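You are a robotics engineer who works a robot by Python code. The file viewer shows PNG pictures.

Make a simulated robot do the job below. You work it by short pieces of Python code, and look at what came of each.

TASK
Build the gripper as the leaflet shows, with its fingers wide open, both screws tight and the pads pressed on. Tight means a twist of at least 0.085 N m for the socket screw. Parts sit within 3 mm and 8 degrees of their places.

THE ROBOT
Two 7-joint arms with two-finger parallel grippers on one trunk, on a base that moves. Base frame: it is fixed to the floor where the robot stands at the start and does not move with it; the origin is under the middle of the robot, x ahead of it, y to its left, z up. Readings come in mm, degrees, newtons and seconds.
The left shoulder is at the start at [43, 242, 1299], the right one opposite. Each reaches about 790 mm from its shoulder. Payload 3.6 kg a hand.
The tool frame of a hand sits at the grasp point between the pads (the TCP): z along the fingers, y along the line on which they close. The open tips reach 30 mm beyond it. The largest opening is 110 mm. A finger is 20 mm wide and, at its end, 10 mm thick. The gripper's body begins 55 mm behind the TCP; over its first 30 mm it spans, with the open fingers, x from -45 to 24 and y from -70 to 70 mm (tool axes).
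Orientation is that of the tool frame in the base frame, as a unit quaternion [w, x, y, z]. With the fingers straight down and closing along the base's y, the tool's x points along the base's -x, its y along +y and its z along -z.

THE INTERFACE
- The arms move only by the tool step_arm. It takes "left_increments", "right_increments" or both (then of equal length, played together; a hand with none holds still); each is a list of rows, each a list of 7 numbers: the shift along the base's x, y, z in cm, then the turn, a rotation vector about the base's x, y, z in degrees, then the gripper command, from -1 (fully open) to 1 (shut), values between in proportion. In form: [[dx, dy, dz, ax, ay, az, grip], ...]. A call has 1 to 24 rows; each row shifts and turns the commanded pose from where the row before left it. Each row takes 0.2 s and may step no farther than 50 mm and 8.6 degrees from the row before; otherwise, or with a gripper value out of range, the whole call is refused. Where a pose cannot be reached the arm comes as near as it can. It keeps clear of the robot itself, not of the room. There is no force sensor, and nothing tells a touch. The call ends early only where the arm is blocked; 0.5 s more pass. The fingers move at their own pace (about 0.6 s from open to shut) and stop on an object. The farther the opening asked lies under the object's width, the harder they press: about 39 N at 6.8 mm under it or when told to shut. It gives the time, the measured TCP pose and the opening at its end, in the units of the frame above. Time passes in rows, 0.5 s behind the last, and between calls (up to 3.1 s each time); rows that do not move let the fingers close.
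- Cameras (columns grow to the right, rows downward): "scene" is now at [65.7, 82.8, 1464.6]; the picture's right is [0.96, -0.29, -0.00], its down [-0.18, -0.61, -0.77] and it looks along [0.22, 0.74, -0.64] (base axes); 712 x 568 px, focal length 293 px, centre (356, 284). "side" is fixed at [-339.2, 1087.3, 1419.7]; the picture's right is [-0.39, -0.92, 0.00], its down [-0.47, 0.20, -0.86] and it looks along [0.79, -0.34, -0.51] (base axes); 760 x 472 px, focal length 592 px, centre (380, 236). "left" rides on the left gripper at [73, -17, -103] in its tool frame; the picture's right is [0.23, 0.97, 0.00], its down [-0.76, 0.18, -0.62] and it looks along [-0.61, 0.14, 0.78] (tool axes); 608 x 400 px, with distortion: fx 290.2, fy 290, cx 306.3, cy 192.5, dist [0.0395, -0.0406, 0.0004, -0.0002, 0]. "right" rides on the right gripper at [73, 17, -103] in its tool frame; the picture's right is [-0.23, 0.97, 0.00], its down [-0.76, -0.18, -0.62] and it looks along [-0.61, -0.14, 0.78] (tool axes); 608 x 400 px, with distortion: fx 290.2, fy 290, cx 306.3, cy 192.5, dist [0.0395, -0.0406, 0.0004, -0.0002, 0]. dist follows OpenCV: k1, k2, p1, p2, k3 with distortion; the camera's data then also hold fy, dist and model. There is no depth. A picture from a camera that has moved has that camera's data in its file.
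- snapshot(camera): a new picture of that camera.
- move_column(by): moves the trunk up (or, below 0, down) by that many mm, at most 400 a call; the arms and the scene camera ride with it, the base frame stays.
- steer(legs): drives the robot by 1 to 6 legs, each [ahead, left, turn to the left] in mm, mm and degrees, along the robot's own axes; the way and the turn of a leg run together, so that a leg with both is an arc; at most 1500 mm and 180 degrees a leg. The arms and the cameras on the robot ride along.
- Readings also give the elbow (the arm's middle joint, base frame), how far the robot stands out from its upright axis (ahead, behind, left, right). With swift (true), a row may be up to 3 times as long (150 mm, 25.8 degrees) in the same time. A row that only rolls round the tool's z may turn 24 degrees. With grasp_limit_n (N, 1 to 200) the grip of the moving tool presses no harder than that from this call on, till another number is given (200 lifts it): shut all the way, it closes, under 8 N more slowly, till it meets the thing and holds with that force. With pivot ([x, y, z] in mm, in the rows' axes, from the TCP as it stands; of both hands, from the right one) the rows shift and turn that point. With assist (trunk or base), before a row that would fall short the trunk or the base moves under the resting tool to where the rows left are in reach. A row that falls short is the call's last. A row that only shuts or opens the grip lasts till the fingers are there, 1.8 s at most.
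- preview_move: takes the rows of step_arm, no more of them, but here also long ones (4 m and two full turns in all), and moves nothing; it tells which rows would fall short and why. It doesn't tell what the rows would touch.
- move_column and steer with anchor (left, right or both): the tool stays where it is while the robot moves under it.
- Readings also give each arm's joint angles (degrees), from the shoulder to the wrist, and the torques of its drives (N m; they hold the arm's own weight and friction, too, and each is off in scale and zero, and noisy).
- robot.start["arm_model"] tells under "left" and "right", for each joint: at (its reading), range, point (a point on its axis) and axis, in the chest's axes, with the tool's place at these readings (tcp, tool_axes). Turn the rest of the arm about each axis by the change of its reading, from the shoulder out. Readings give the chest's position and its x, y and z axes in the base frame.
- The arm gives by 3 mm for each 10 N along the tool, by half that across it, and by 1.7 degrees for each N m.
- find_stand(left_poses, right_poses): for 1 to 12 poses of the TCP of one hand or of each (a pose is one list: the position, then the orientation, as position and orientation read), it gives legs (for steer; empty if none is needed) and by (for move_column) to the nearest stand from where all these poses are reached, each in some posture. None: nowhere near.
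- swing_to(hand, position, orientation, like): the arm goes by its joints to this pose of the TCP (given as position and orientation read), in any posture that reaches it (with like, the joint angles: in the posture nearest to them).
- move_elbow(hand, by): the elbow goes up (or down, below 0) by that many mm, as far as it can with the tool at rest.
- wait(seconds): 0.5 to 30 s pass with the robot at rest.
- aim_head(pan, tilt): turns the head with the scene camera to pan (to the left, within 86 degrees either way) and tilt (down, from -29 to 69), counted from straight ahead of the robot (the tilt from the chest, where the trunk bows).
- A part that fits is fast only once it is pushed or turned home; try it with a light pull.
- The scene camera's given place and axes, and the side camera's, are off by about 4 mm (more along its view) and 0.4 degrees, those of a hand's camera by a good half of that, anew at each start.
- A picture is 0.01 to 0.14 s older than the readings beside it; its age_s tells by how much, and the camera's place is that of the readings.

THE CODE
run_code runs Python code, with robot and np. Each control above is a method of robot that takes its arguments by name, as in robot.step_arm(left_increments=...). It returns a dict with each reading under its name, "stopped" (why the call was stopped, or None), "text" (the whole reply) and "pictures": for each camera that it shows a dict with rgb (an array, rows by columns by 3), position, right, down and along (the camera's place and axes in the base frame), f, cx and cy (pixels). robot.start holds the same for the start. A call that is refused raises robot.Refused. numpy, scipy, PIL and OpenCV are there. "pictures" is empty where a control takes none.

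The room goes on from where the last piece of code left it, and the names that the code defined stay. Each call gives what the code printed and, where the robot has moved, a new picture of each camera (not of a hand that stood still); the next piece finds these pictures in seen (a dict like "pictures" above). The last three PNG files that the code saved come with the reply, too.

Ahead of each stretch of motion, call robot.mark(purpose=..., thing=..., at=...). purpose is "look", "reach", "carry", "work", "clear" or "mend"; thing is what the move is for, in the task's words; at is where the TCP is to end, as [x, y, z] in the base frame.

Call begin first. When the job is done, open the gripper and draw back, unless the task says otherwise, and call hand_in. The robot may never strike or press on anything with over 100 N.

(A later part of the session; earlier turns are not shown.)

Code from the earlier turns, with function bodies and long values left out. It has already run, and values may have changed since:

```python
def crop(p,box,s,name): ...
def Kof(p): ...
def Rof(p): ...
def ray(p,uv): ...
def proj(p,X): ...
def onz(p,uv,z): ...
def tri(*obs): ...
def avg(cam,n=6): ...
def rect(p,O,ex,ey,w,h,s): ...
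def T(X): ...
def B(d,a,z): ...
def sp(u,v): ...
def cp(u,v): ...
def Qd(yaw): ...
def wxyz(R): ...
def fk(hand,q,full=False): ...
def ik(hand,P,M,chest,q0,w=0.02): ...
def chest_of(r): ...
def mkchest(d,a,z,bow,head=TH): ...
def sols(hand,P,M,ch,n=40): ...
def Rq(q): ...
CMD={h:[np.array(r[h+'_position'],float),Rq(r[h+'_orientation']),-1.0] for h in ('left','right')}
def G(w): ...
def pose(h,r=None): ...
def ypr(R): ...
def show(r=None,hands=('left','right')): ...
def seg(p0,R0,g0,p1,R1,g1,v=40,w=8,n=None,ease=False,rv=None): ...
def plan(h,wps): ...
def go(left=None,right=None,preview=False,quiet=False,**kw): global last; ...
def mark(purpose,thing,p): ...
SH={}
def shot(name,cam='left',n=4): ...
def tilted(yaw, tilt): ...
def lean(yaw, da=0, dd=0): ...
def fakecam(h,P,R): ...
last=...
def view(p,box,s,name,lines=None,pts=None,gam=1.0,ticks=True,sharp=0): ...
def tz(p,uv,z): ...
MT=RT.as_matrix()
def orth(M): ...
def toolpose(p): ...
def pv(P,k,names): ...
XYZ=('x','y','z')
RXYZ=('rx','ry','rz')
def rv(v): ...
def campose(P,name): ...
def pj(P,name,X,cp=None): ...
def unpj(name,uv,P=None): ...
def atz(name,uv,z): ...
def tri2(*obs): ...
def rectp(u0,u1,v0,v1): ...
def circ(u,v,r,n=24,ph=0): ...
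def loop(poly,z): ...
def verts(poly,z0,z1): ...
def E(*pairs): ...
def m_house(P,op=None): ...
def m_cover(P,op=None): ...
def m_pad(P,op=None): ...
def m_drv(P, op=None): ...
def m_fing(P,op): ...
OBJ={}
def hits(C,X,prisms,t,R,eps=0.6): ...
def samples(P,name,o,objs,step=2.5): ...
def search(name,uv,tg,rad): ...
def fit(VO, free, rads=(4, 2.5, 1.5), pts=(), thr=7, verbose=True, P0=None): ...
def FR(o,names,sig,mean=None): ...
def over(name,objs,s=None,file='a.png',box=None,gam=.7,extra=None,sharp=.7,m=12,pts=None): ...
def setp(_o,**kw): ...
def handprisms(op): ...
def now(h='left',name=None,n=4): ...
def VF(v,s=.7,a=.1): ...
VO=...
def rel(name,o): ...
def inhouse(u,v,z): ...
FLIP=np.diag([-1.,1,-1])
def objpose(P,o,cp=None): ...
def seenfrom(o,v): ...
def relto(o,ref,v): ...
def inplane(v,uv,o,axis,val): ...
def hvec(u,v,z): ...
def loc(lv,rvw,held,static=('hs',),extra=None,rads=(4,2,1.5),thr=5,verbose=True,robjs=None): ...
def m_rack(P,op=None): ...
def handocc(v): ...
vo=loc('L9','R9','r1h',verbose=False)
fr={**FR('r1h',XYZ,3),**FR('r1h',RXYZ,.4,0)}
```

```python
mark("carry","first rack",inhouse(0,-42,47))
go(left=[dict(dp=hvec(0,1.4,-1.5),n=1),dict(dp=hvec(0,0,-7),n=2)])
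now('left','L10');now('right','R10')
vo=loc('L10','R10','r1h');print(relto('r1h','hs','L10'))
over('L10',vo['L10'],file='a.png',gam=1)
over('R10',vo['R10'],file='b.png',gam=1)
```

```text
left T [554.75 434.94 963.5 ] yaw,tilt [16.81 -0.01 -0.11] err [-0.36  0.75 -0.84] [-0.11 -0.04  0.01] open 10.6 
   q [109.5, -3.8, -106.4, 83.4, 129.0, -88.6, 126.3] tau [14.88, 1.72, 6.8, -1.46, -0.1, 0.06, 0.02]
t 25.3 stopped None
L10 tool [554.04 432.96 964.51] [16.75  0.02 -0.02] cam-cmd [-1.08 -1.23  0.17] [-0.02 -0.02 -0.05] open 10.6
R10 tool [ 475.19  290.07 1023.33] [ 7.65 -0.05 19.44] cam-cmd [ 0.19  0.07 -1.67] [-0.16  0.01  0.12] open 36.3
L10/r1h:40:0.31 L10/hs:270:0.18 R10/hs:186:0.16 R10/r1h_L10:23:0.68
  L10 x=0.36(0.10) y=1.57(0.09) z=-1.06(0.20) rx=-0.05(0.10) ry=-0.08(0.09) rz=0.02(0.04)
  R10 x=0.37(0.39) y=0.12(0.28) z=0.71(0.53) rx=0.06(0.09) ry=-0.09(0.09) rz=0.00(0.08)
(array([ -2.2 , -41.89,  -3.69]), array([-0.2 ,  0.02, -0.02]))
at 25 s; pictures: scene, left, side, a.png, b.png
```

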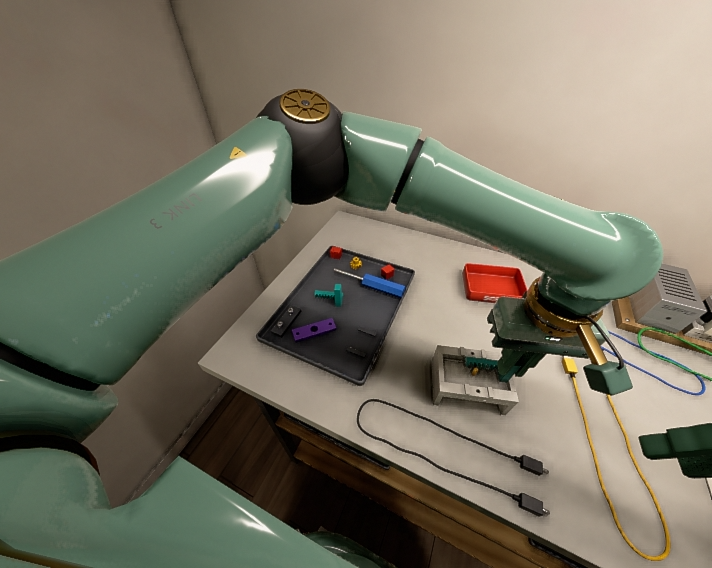

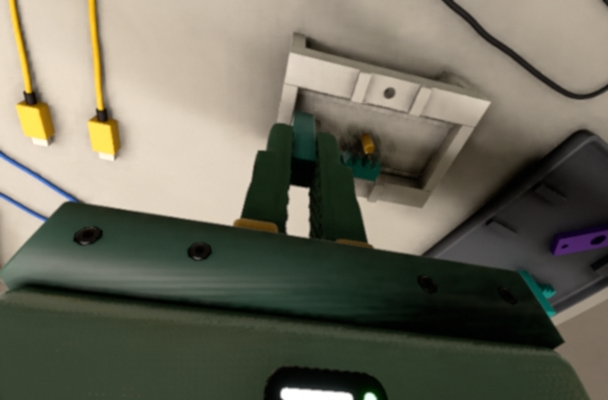

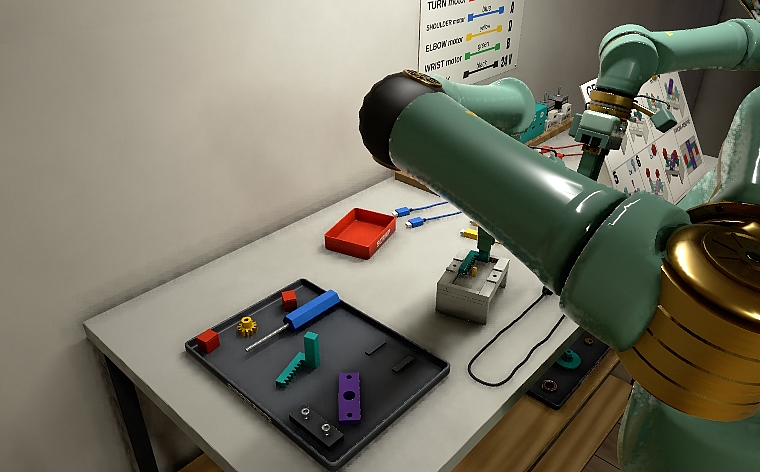

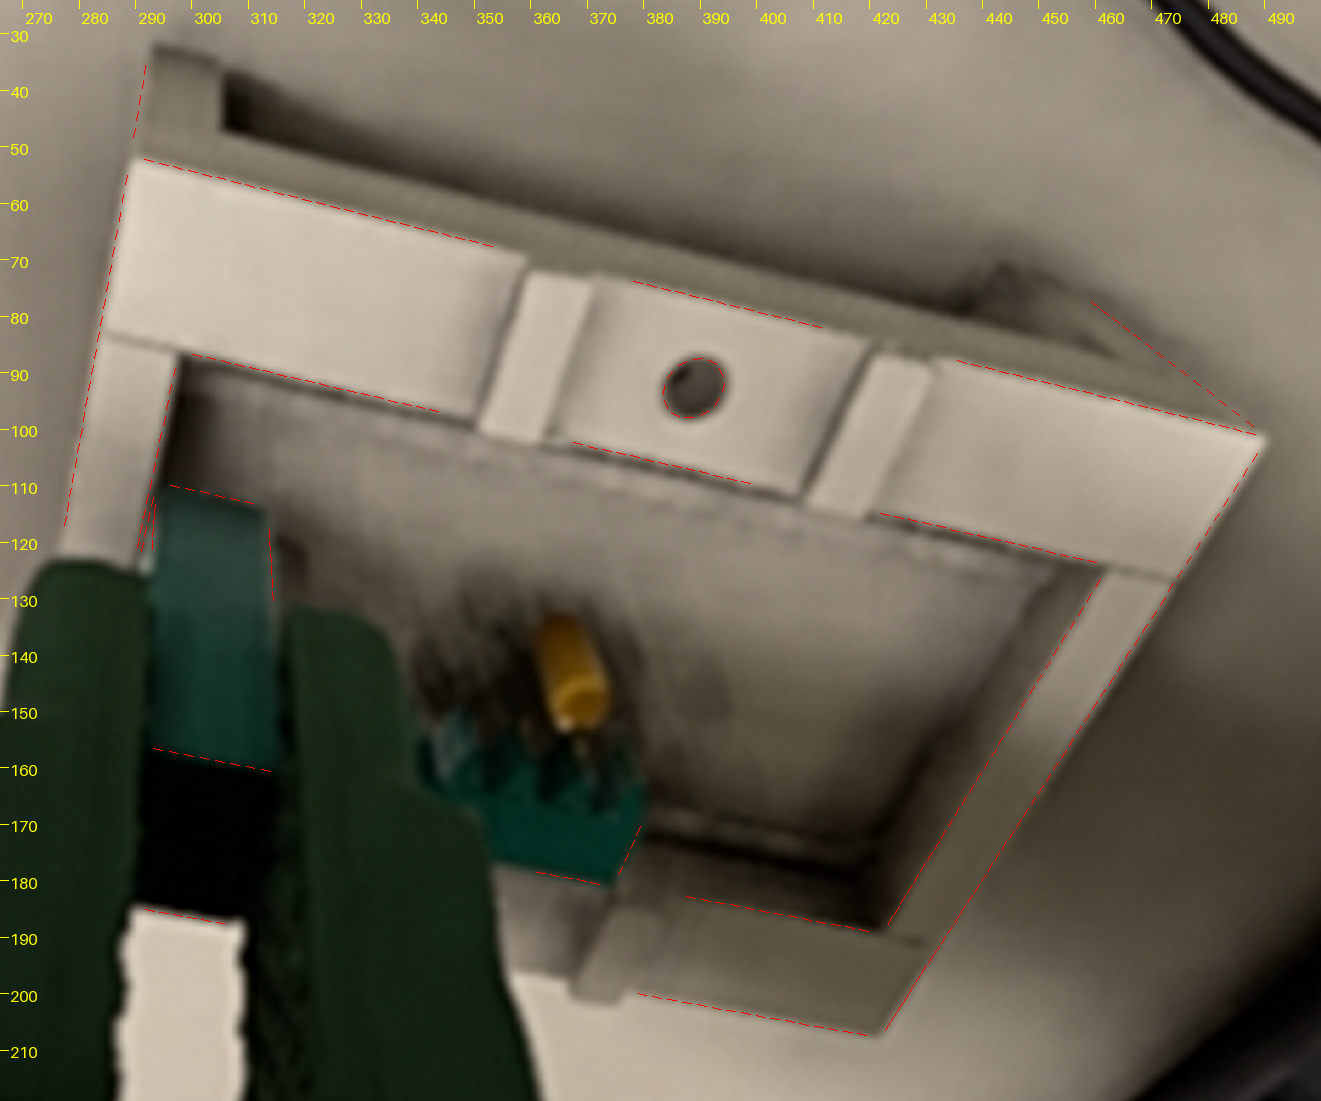

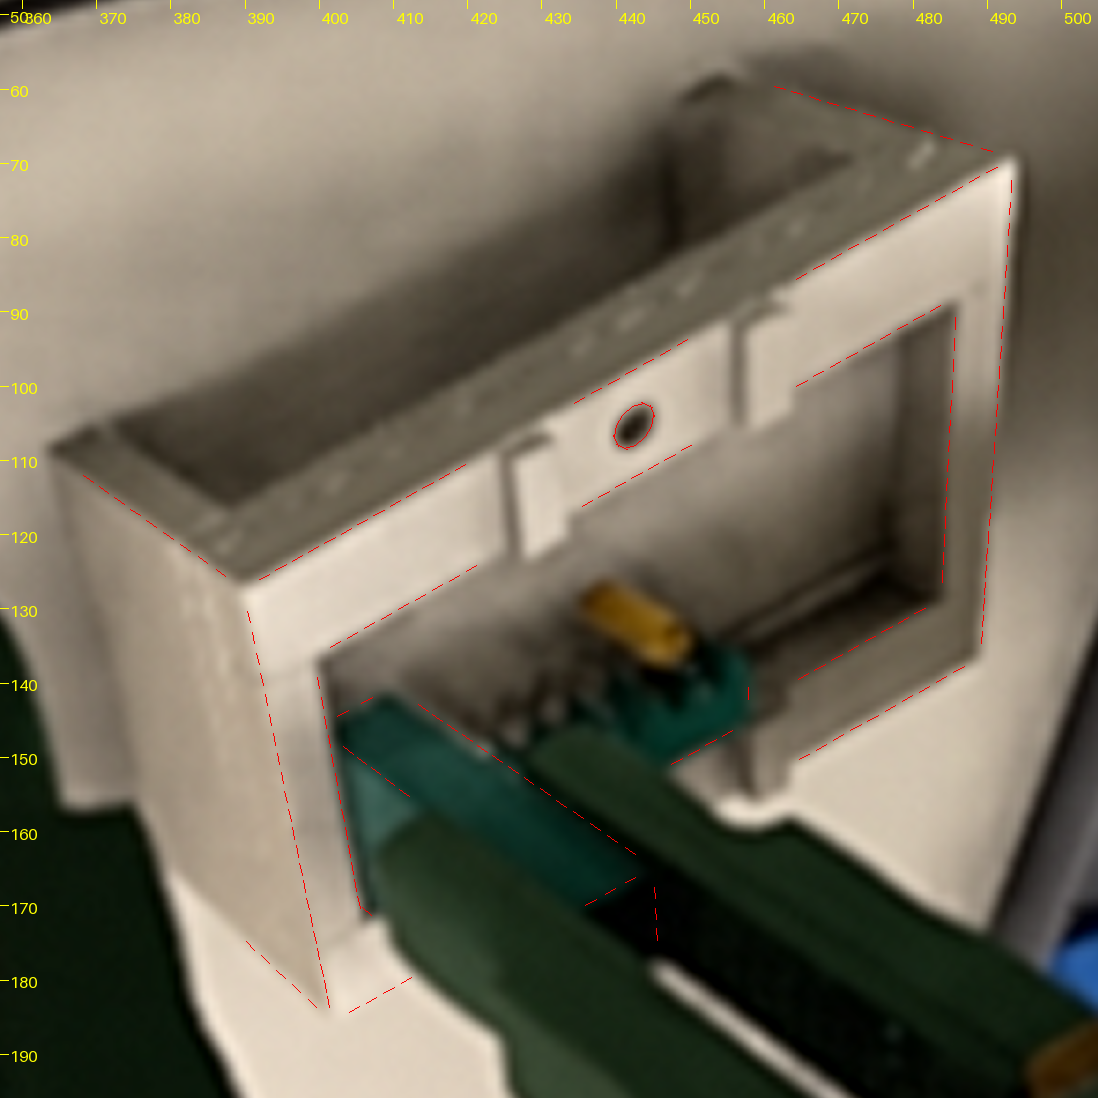

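```python
go(left=[dict(dp=hvec(2.1,-.1,-.5),n=1),dict(dp=hvec(0,0,-1.5),n=1),dict(dp=hvec(0,0,-4),n=2)])
now('left','L11');now('right','R11')
vo=loc('L11','R11','r1h');print(relto('r1h','hs','L11'))
over('L11',vo['L11'],file='a.png',gam=.8)
over('R11',vo['R11'],file='b.png',gam=.8)
```

```text
left T [556.07 434.23 959.9 ] yaw,tilt [16.81 -0.01 -0.11] err [-1.08 -0.48  1.56] [-0.11 -0.04  0.01] open 10.6 
   q [108.9, -3.9, -106.7, 83.0, 128.3, -88.3, 125.9] tau [14.59, 1.0, 6.45, -1.59, -0.07, 0.05, 0.08]
t 26.6 stopped None
L11 tool [555.02 434.15 958.69] [16.75  0.05 -0.1 ] cam-cmd [-2.13 -0.56  0.34] [-0.1  -0.05 -0.05] open 10.6
R11 tool [ 475.24  290.16 1023.33] [ 7.65 -0.05 19.44] cam-cmd [ 0.24  0.16 -1.67] [-0.17  0.01  0.12] open 36.3
L11/r1h:40:0.48 L11/hs:278:0.18 R11/hs:179:0.15 R11/r1h_L11:24:0.63
  L11 x=1.23(0.09) y=1.02(0.09) z=0.14(0.19) rx=-0.03(0.10) ry=-0.10(0.09) rz=-0.07(0.04)
  R11 x=-0.10(0.38) y=-0.00(0.29) z=0.63(0.53) rx=0.07(0.09) ry=-0.05(0.10) rz=-0.05(0.08)
(array([ -0.21, -41.89,  -8.31]), array([-0.27, -0.02, -0.11]))
at 27 s; pictures: scene, left, side, a.png, b.png
```

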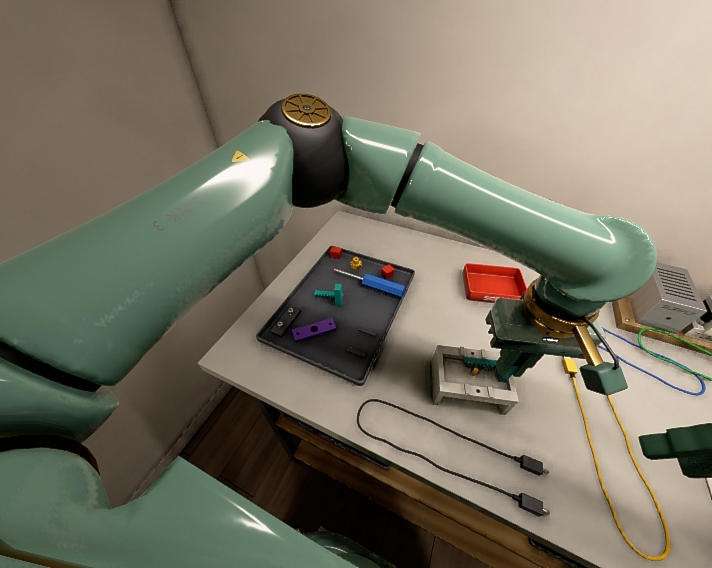

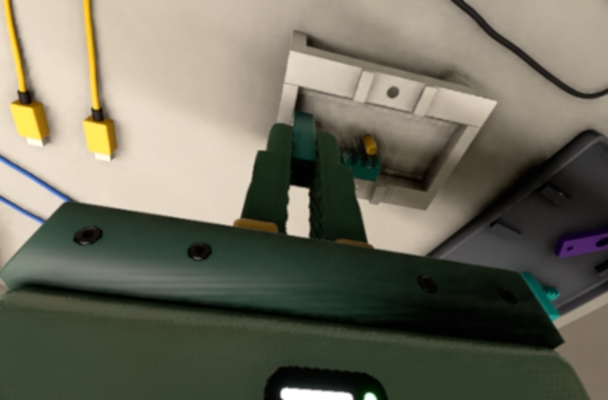

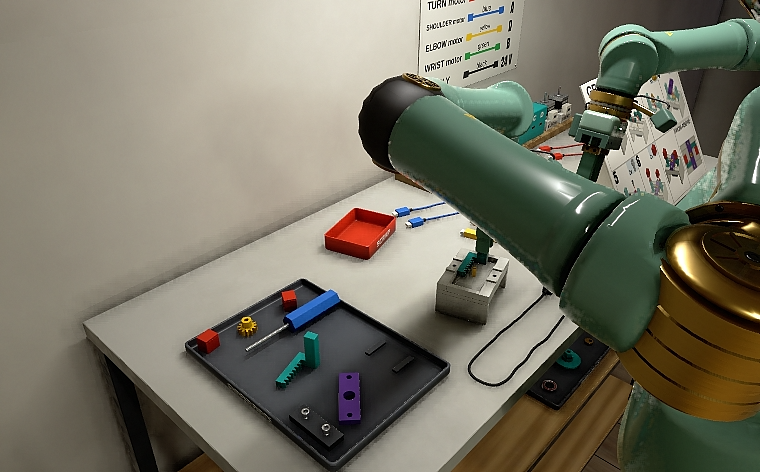

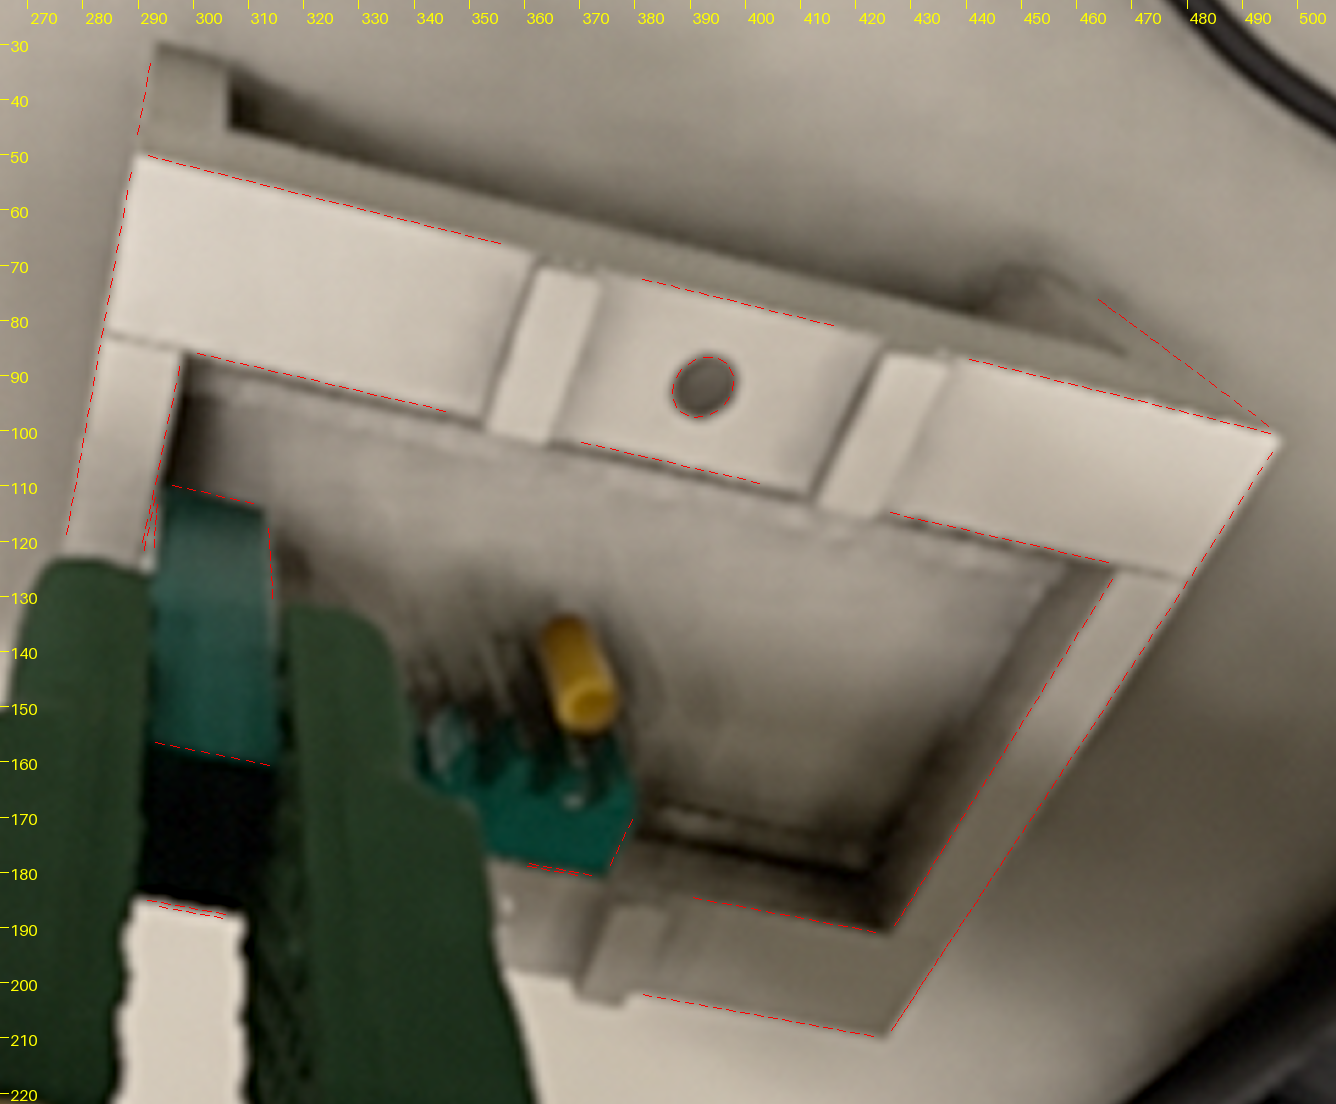

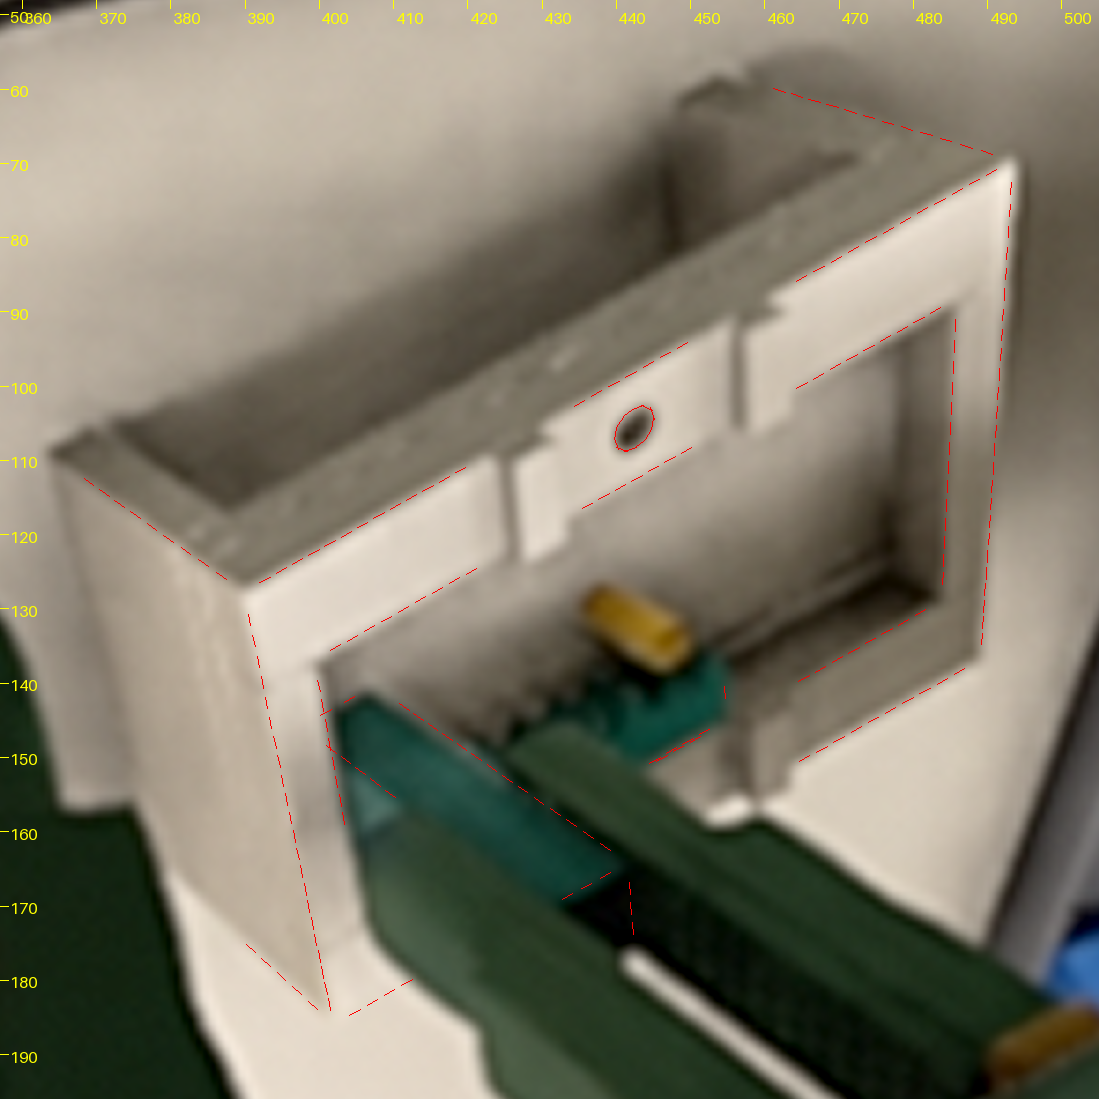

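```python
mark("clear","first rack",inhouse(0,-30,100))
go(left=[dict(dp=(0,0,.8),g=G(28),n=2),dict(dp=(0,0,32),g=G(34),n=1),dict(dp=hvec(0,18,20),g=G(40),n=1)])
now('left','L12');now('right','R12')
OBJ['ra']=(m_rack,'hs');setp('ra',x=0,y=-42,z=-9)
fr={**VF('L12',1.2,.12),**VF('R12',1.2,.12),**FR('ra',XYZ,2),**FR('ra',RXYZ,1.5,0)}
vo={'L12':['hs','ra'],'R12':['hs','ra',handocc('L12')]}
fit(vo,fr,thr=4)
over('L12',vo['L12'],file='a.png',gam=.8)
over('R12',vo['R12'],file='b.png',gam=.8)
```

```text
left T [ 549.1   453.29 1010.9 ] yaw,tilt [16.81 -0.12 -0.11] err [-2.84  1.36 -0.24] [-0.15  0.07  0.01] open 39.9 
   q [115.4, 0.3, -104.2, 88.3, 134.7, -91.8, 127.6] tau [14.53, 2.16, 6.53, -2.15, -0.01, 0.02, 0.02]
t 28.6 stopped None
L12 tool [ 548.27  453.5  1009.29] [16.75 -0.1   0.01] cam-cmd [-3.66  1.57 -1.85] [ 0.01  0.1  -0.05] open 39.9
R12 tool [ 475.28  290.03 1023.23] [ 7.65 -0.05 19.44] cam-cmd [ 0.28  0.03 -1.77] [-0.16  0.01  0.12] open 36.3
L12/hs:270:0.16 L12/ra:70:0.20 R12/hs:220:0.13 R12/ra:62:0.39
  L12 x=1.10(0.17) y=-0.48(0.19) z=0.68(0.16) rx=0.02(0.11) ry=-0.02(0.09) rz=-0.04(0.05)
  R12 x=0.01(0.37) y=0.31(0.24) z=0.51(0.48) rx=0.07(0.08) ry=-0.06(0.08) rz=-0.04(0.07)
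  ra x=0.55(0.22) y=-41.91(0.22) z=-9.07(0.28) rx=-0.17(0.30) ry=-0.50(0.24) rz=-0.26(0.33)
at 29 s; pictures: scene, left, side, a.png, b.png
```

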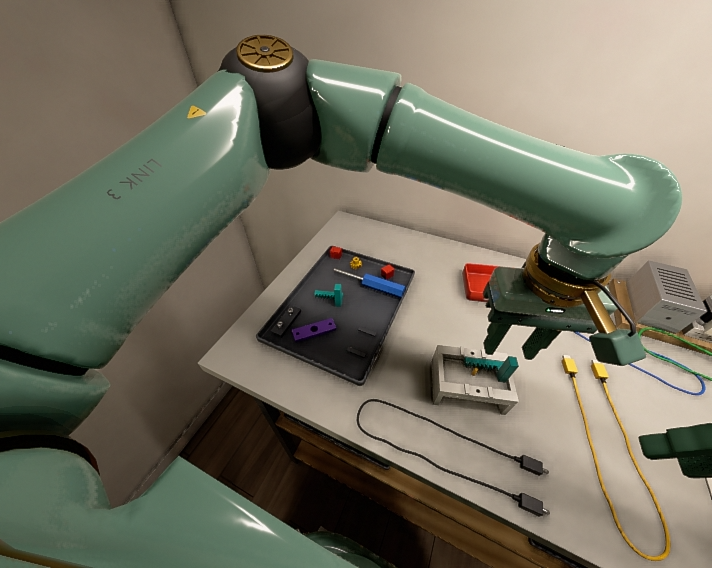

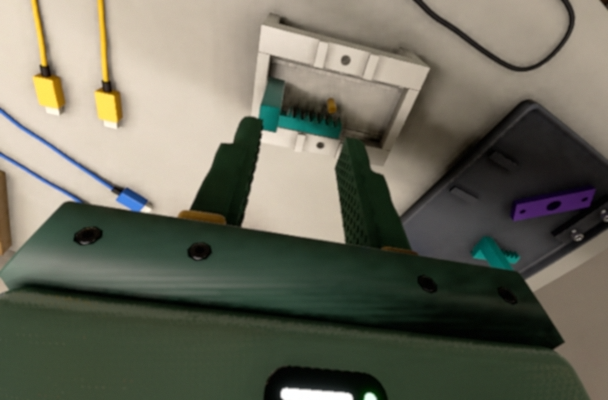

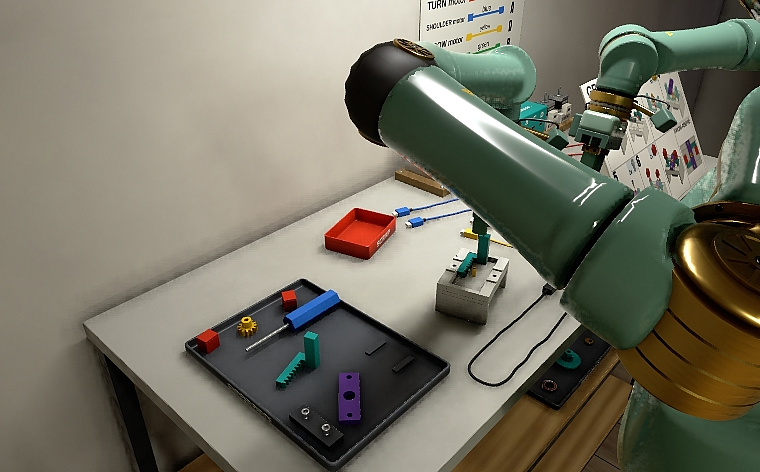

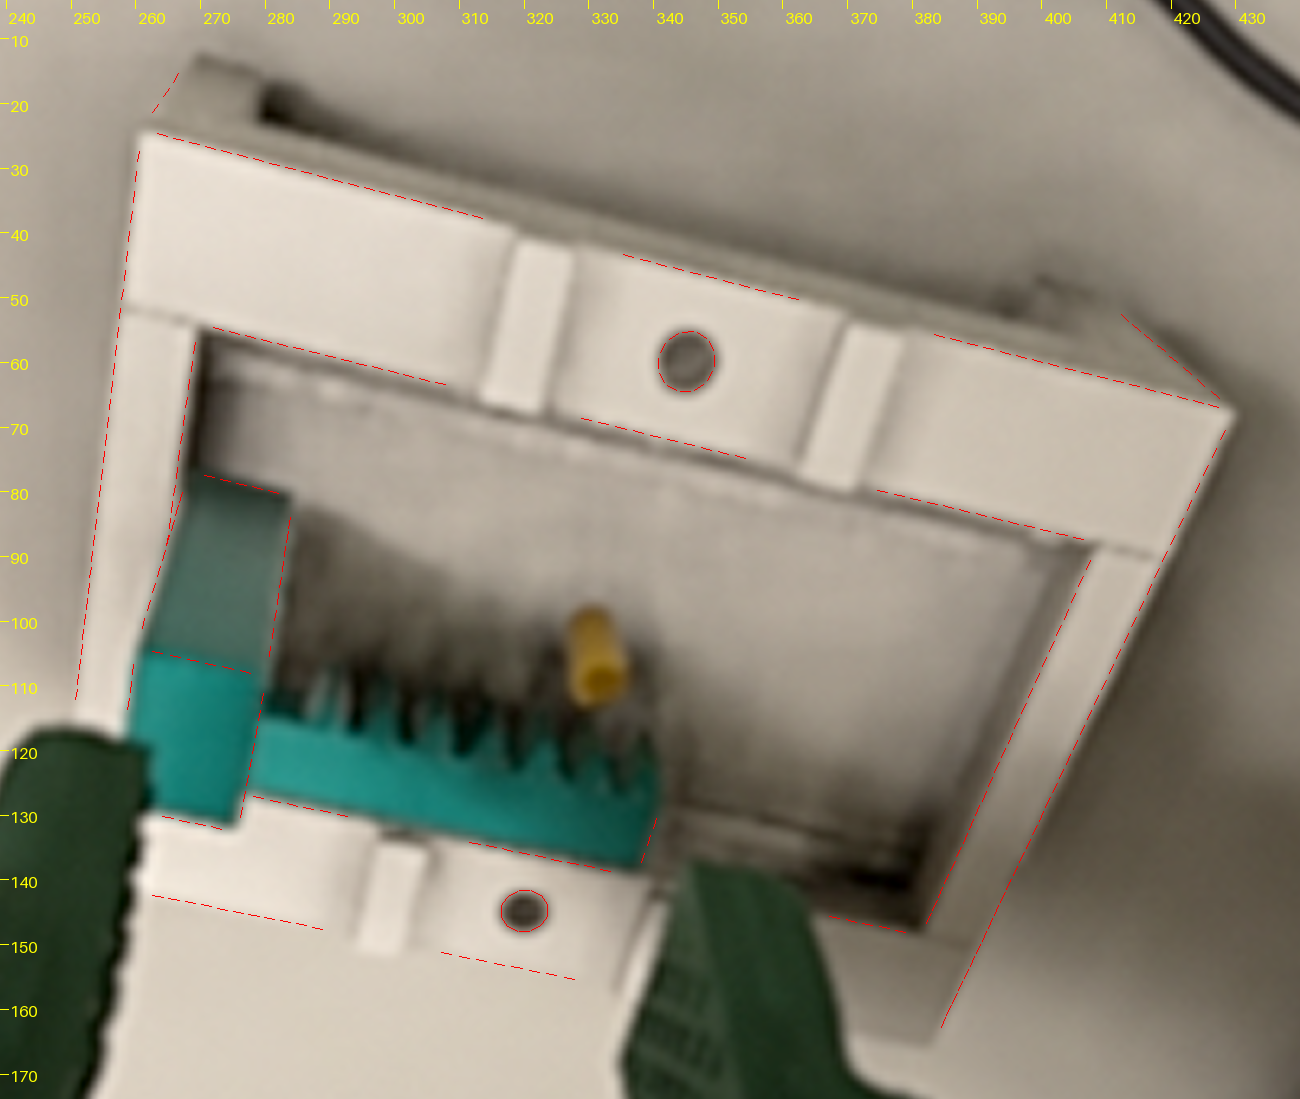

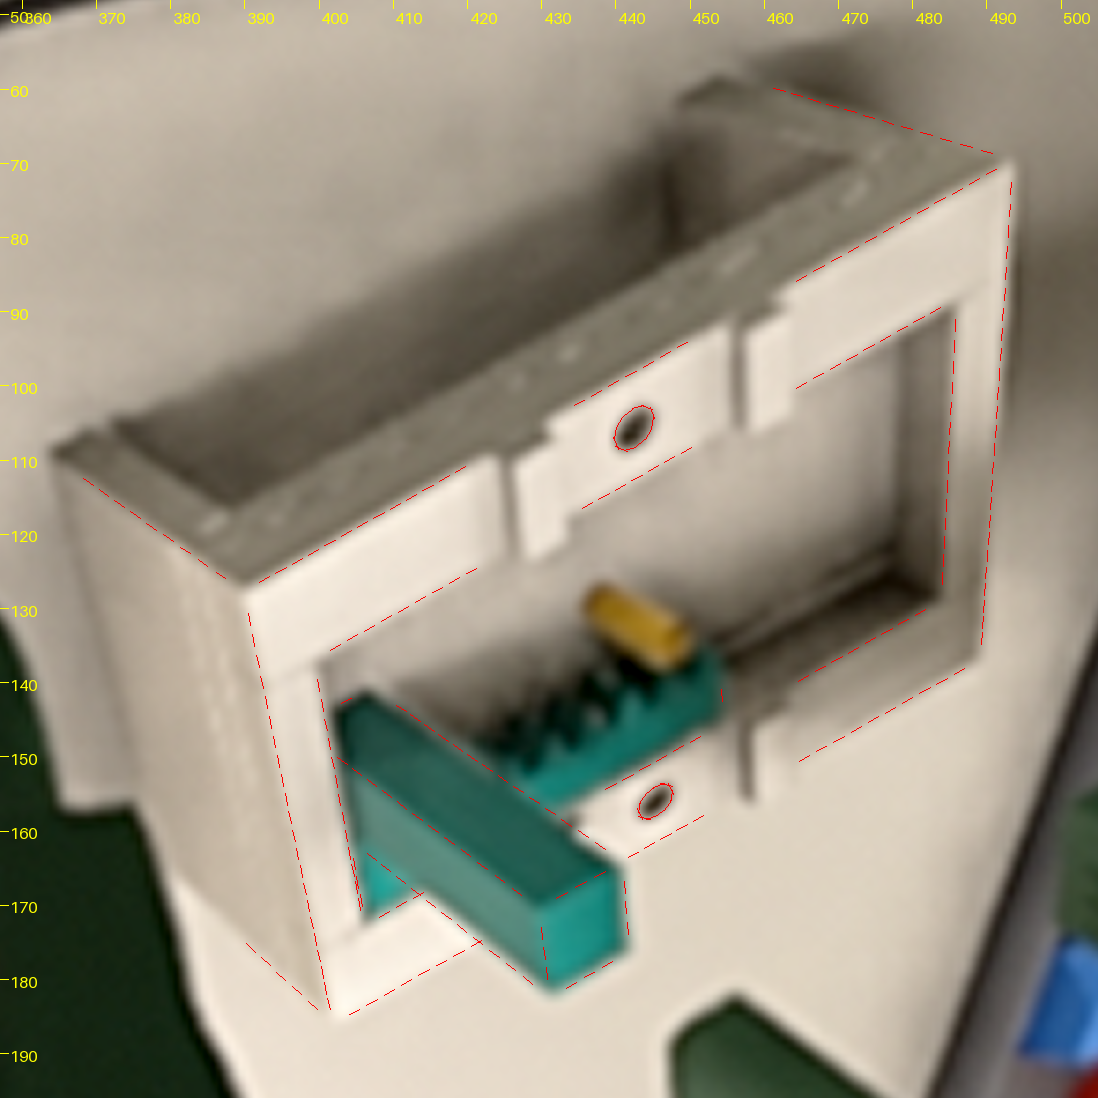

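```python
mark("reach","second rack",(611.1,749.6,920))
go(left=[dict(p=(600,700,995),yaw=18.6,v=45),dict(p=(610,742,975),n=1),dict(p=(611.1,749.6,952),n=2)])
now('left','L13')
vo={'L13':['r2','cv','fl']};fit(vo,VF('L13',1.2,.12),thr=4)
print(rel('L13','r2'))
over('L13',vo['L13'],file='a.png',gam=.7)
```

```text
left T [611.72 750.89 953.2 ] yaw,tilt [18.62  0.01  0.11] err [0.62 1.29 1.2 ] [0.11 0.04 0.02] open 39.9 
   q [108.7, 45.6, -108.2, 101.8, 122.0, -92.8, 100.6] tau [14.87, -0.67, 7.04, -1.16, -0.03, -0.06, 0.12]
t 31.0 stopped None
L13 tool [613.33 749.64 953.37] [18.73  0.09  0.1 ] cam-cmd [2.23 0.04 1.37] [ 0.1  -0.09  0.13] open 39.9
L13/r2:88:0.29 L13/cv:61:0.11 L13/fl:61:0.54
  L13 x=-0.77(0.17) y=-0.10(0.17) z=-0.66(0.37) rx=-0.02(0.10) ry=0.03(0.11) rz=0.01(0.07)
(array([ -1.48,   0.48, -88.22]), array([-0.06,  0.08, -0.16]))
at 31 s; pictures: scene, left, side, a.png
```

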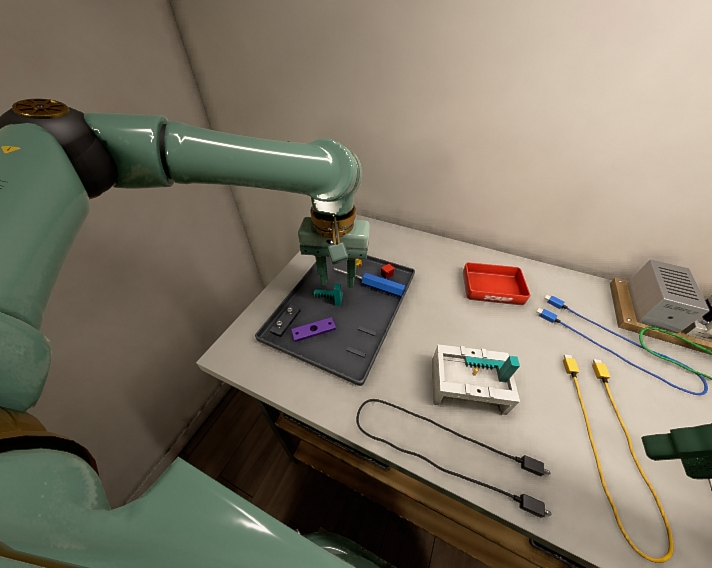

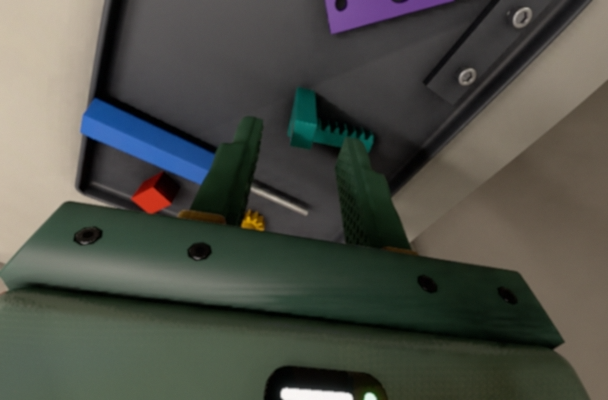

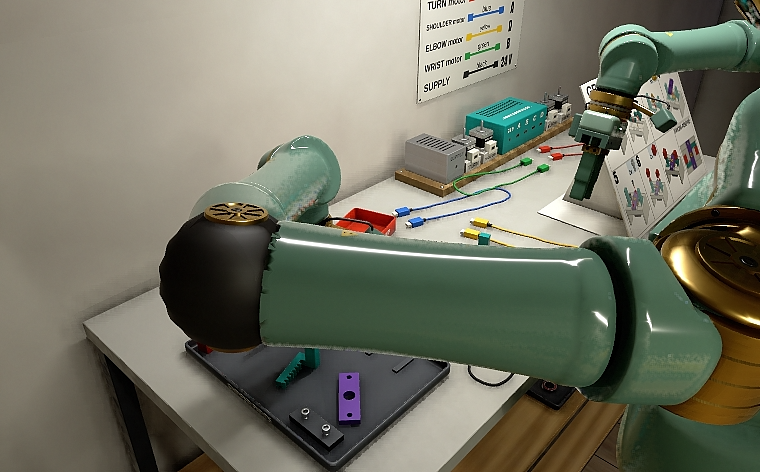

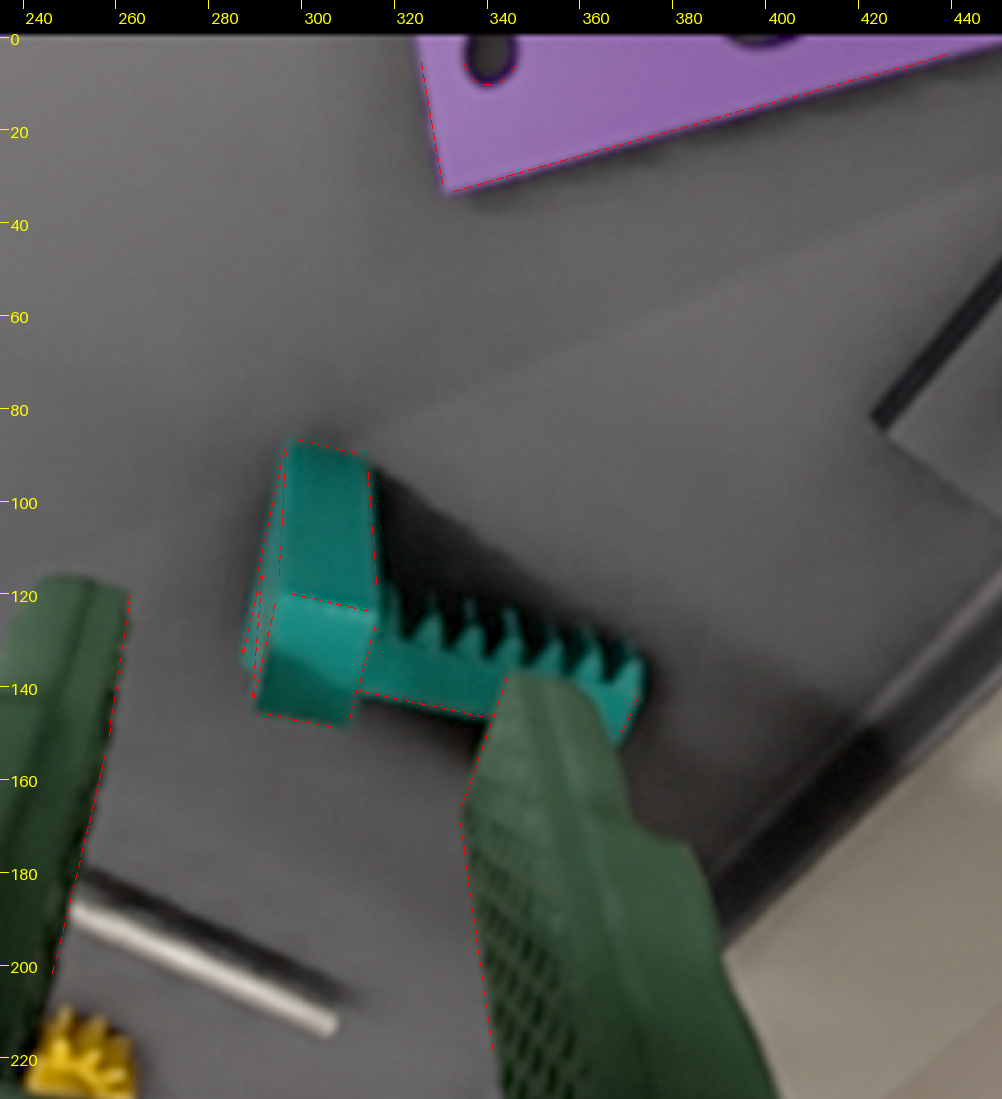

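```python
def tvec(x,y,z,h='left'):  # in the hand's upright frame (like the table's at yaw 0)
    return MT.T@CMD[h][1].apply(FLIP@np.array([x,y,z],float))
go(left=[dict(dp=tvec(-1.5,.4,-32.3),g=G(26),n=3),dict(g=1,n=1)])
now('left','L14')
if 8<last['left_opening']<13:
    tgt=inhouse(2,41,67);mark("carry","second rack",inhouse(0,42,47))
    p0=T(CMD['left'][0])
    wp=[dict(dp=(0,0,30),n=1),dict(dp=(0,-5,25),roll=-7.8,n=1),dict(p=p0+(tgt-p0)*[.15,.15,0]+[0,0,75],roll=-33.6,n=4),dict(p=tgt+[0,0,14],roll=-134.4,n=16),dict(p=tgt,roll=-6,n=2)]
    go(left=wp,preview=True)
    go(left=wp)
    now('left','L15');now('right','R15')
    OBJ['r2h']=(m_rack,'left');setp('r2h',x=0,y=0,z=-56)
    over('L15',['hs','r2h','ra'],file='a.png',gam=.8)
```

```text
left T [611.08 750.19 921.3 ] yaw,tilt [18.62 -0.1   0.23] err [1.53 0.69 1.6 ] [0.17 0.19 0.02] open 10.9 
   q [104.6, 45.2, -108.6, 101.2, 117.3, -89.4, 99.7] tau [14.86, -1.0, 6.92, -0.93, 0.01, -0.03, 0.07]
t 32.4 stopped None
L14 tool [610.15 749.94 921.17] [18.79 -0.11  0.28] cam-cmd [0.6  0.44 1.47] [0.28 0.11 0.19] open 10.9
24 rows; every row is in reach
left T [534.04 512.76 976.3 ] yaw,tilt [-163.44   -0.11    0.01] err [-1.43 -2.41 -1.87] [-0.04  0.11 -0.24] open 10.9 
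   q [90.4, 12.7, -81.4, 102.5, 125.1, -121.8, -33.3] tau [14.88, -1.11, 7.26, 0.08, 0.02, -0.13, -0.02]
t 37.6 stopped None
L15 tool [534.41 512.2  976.18] [-163.44   -0.1     0.05] cam-cmd [-1.06 -2.96 -2.  ] [ 0.05  0.1  -0.24] open 10.9
R15 tool [ 475.3   290.12 1023.21] [ 7.66 -0.06 19.44] cam-cmd [ 0.3   0.12 -1.79] [-0.17  0.02  0.13] open 36.3
at 38 s; pictures: scene, left, side, a.png
```

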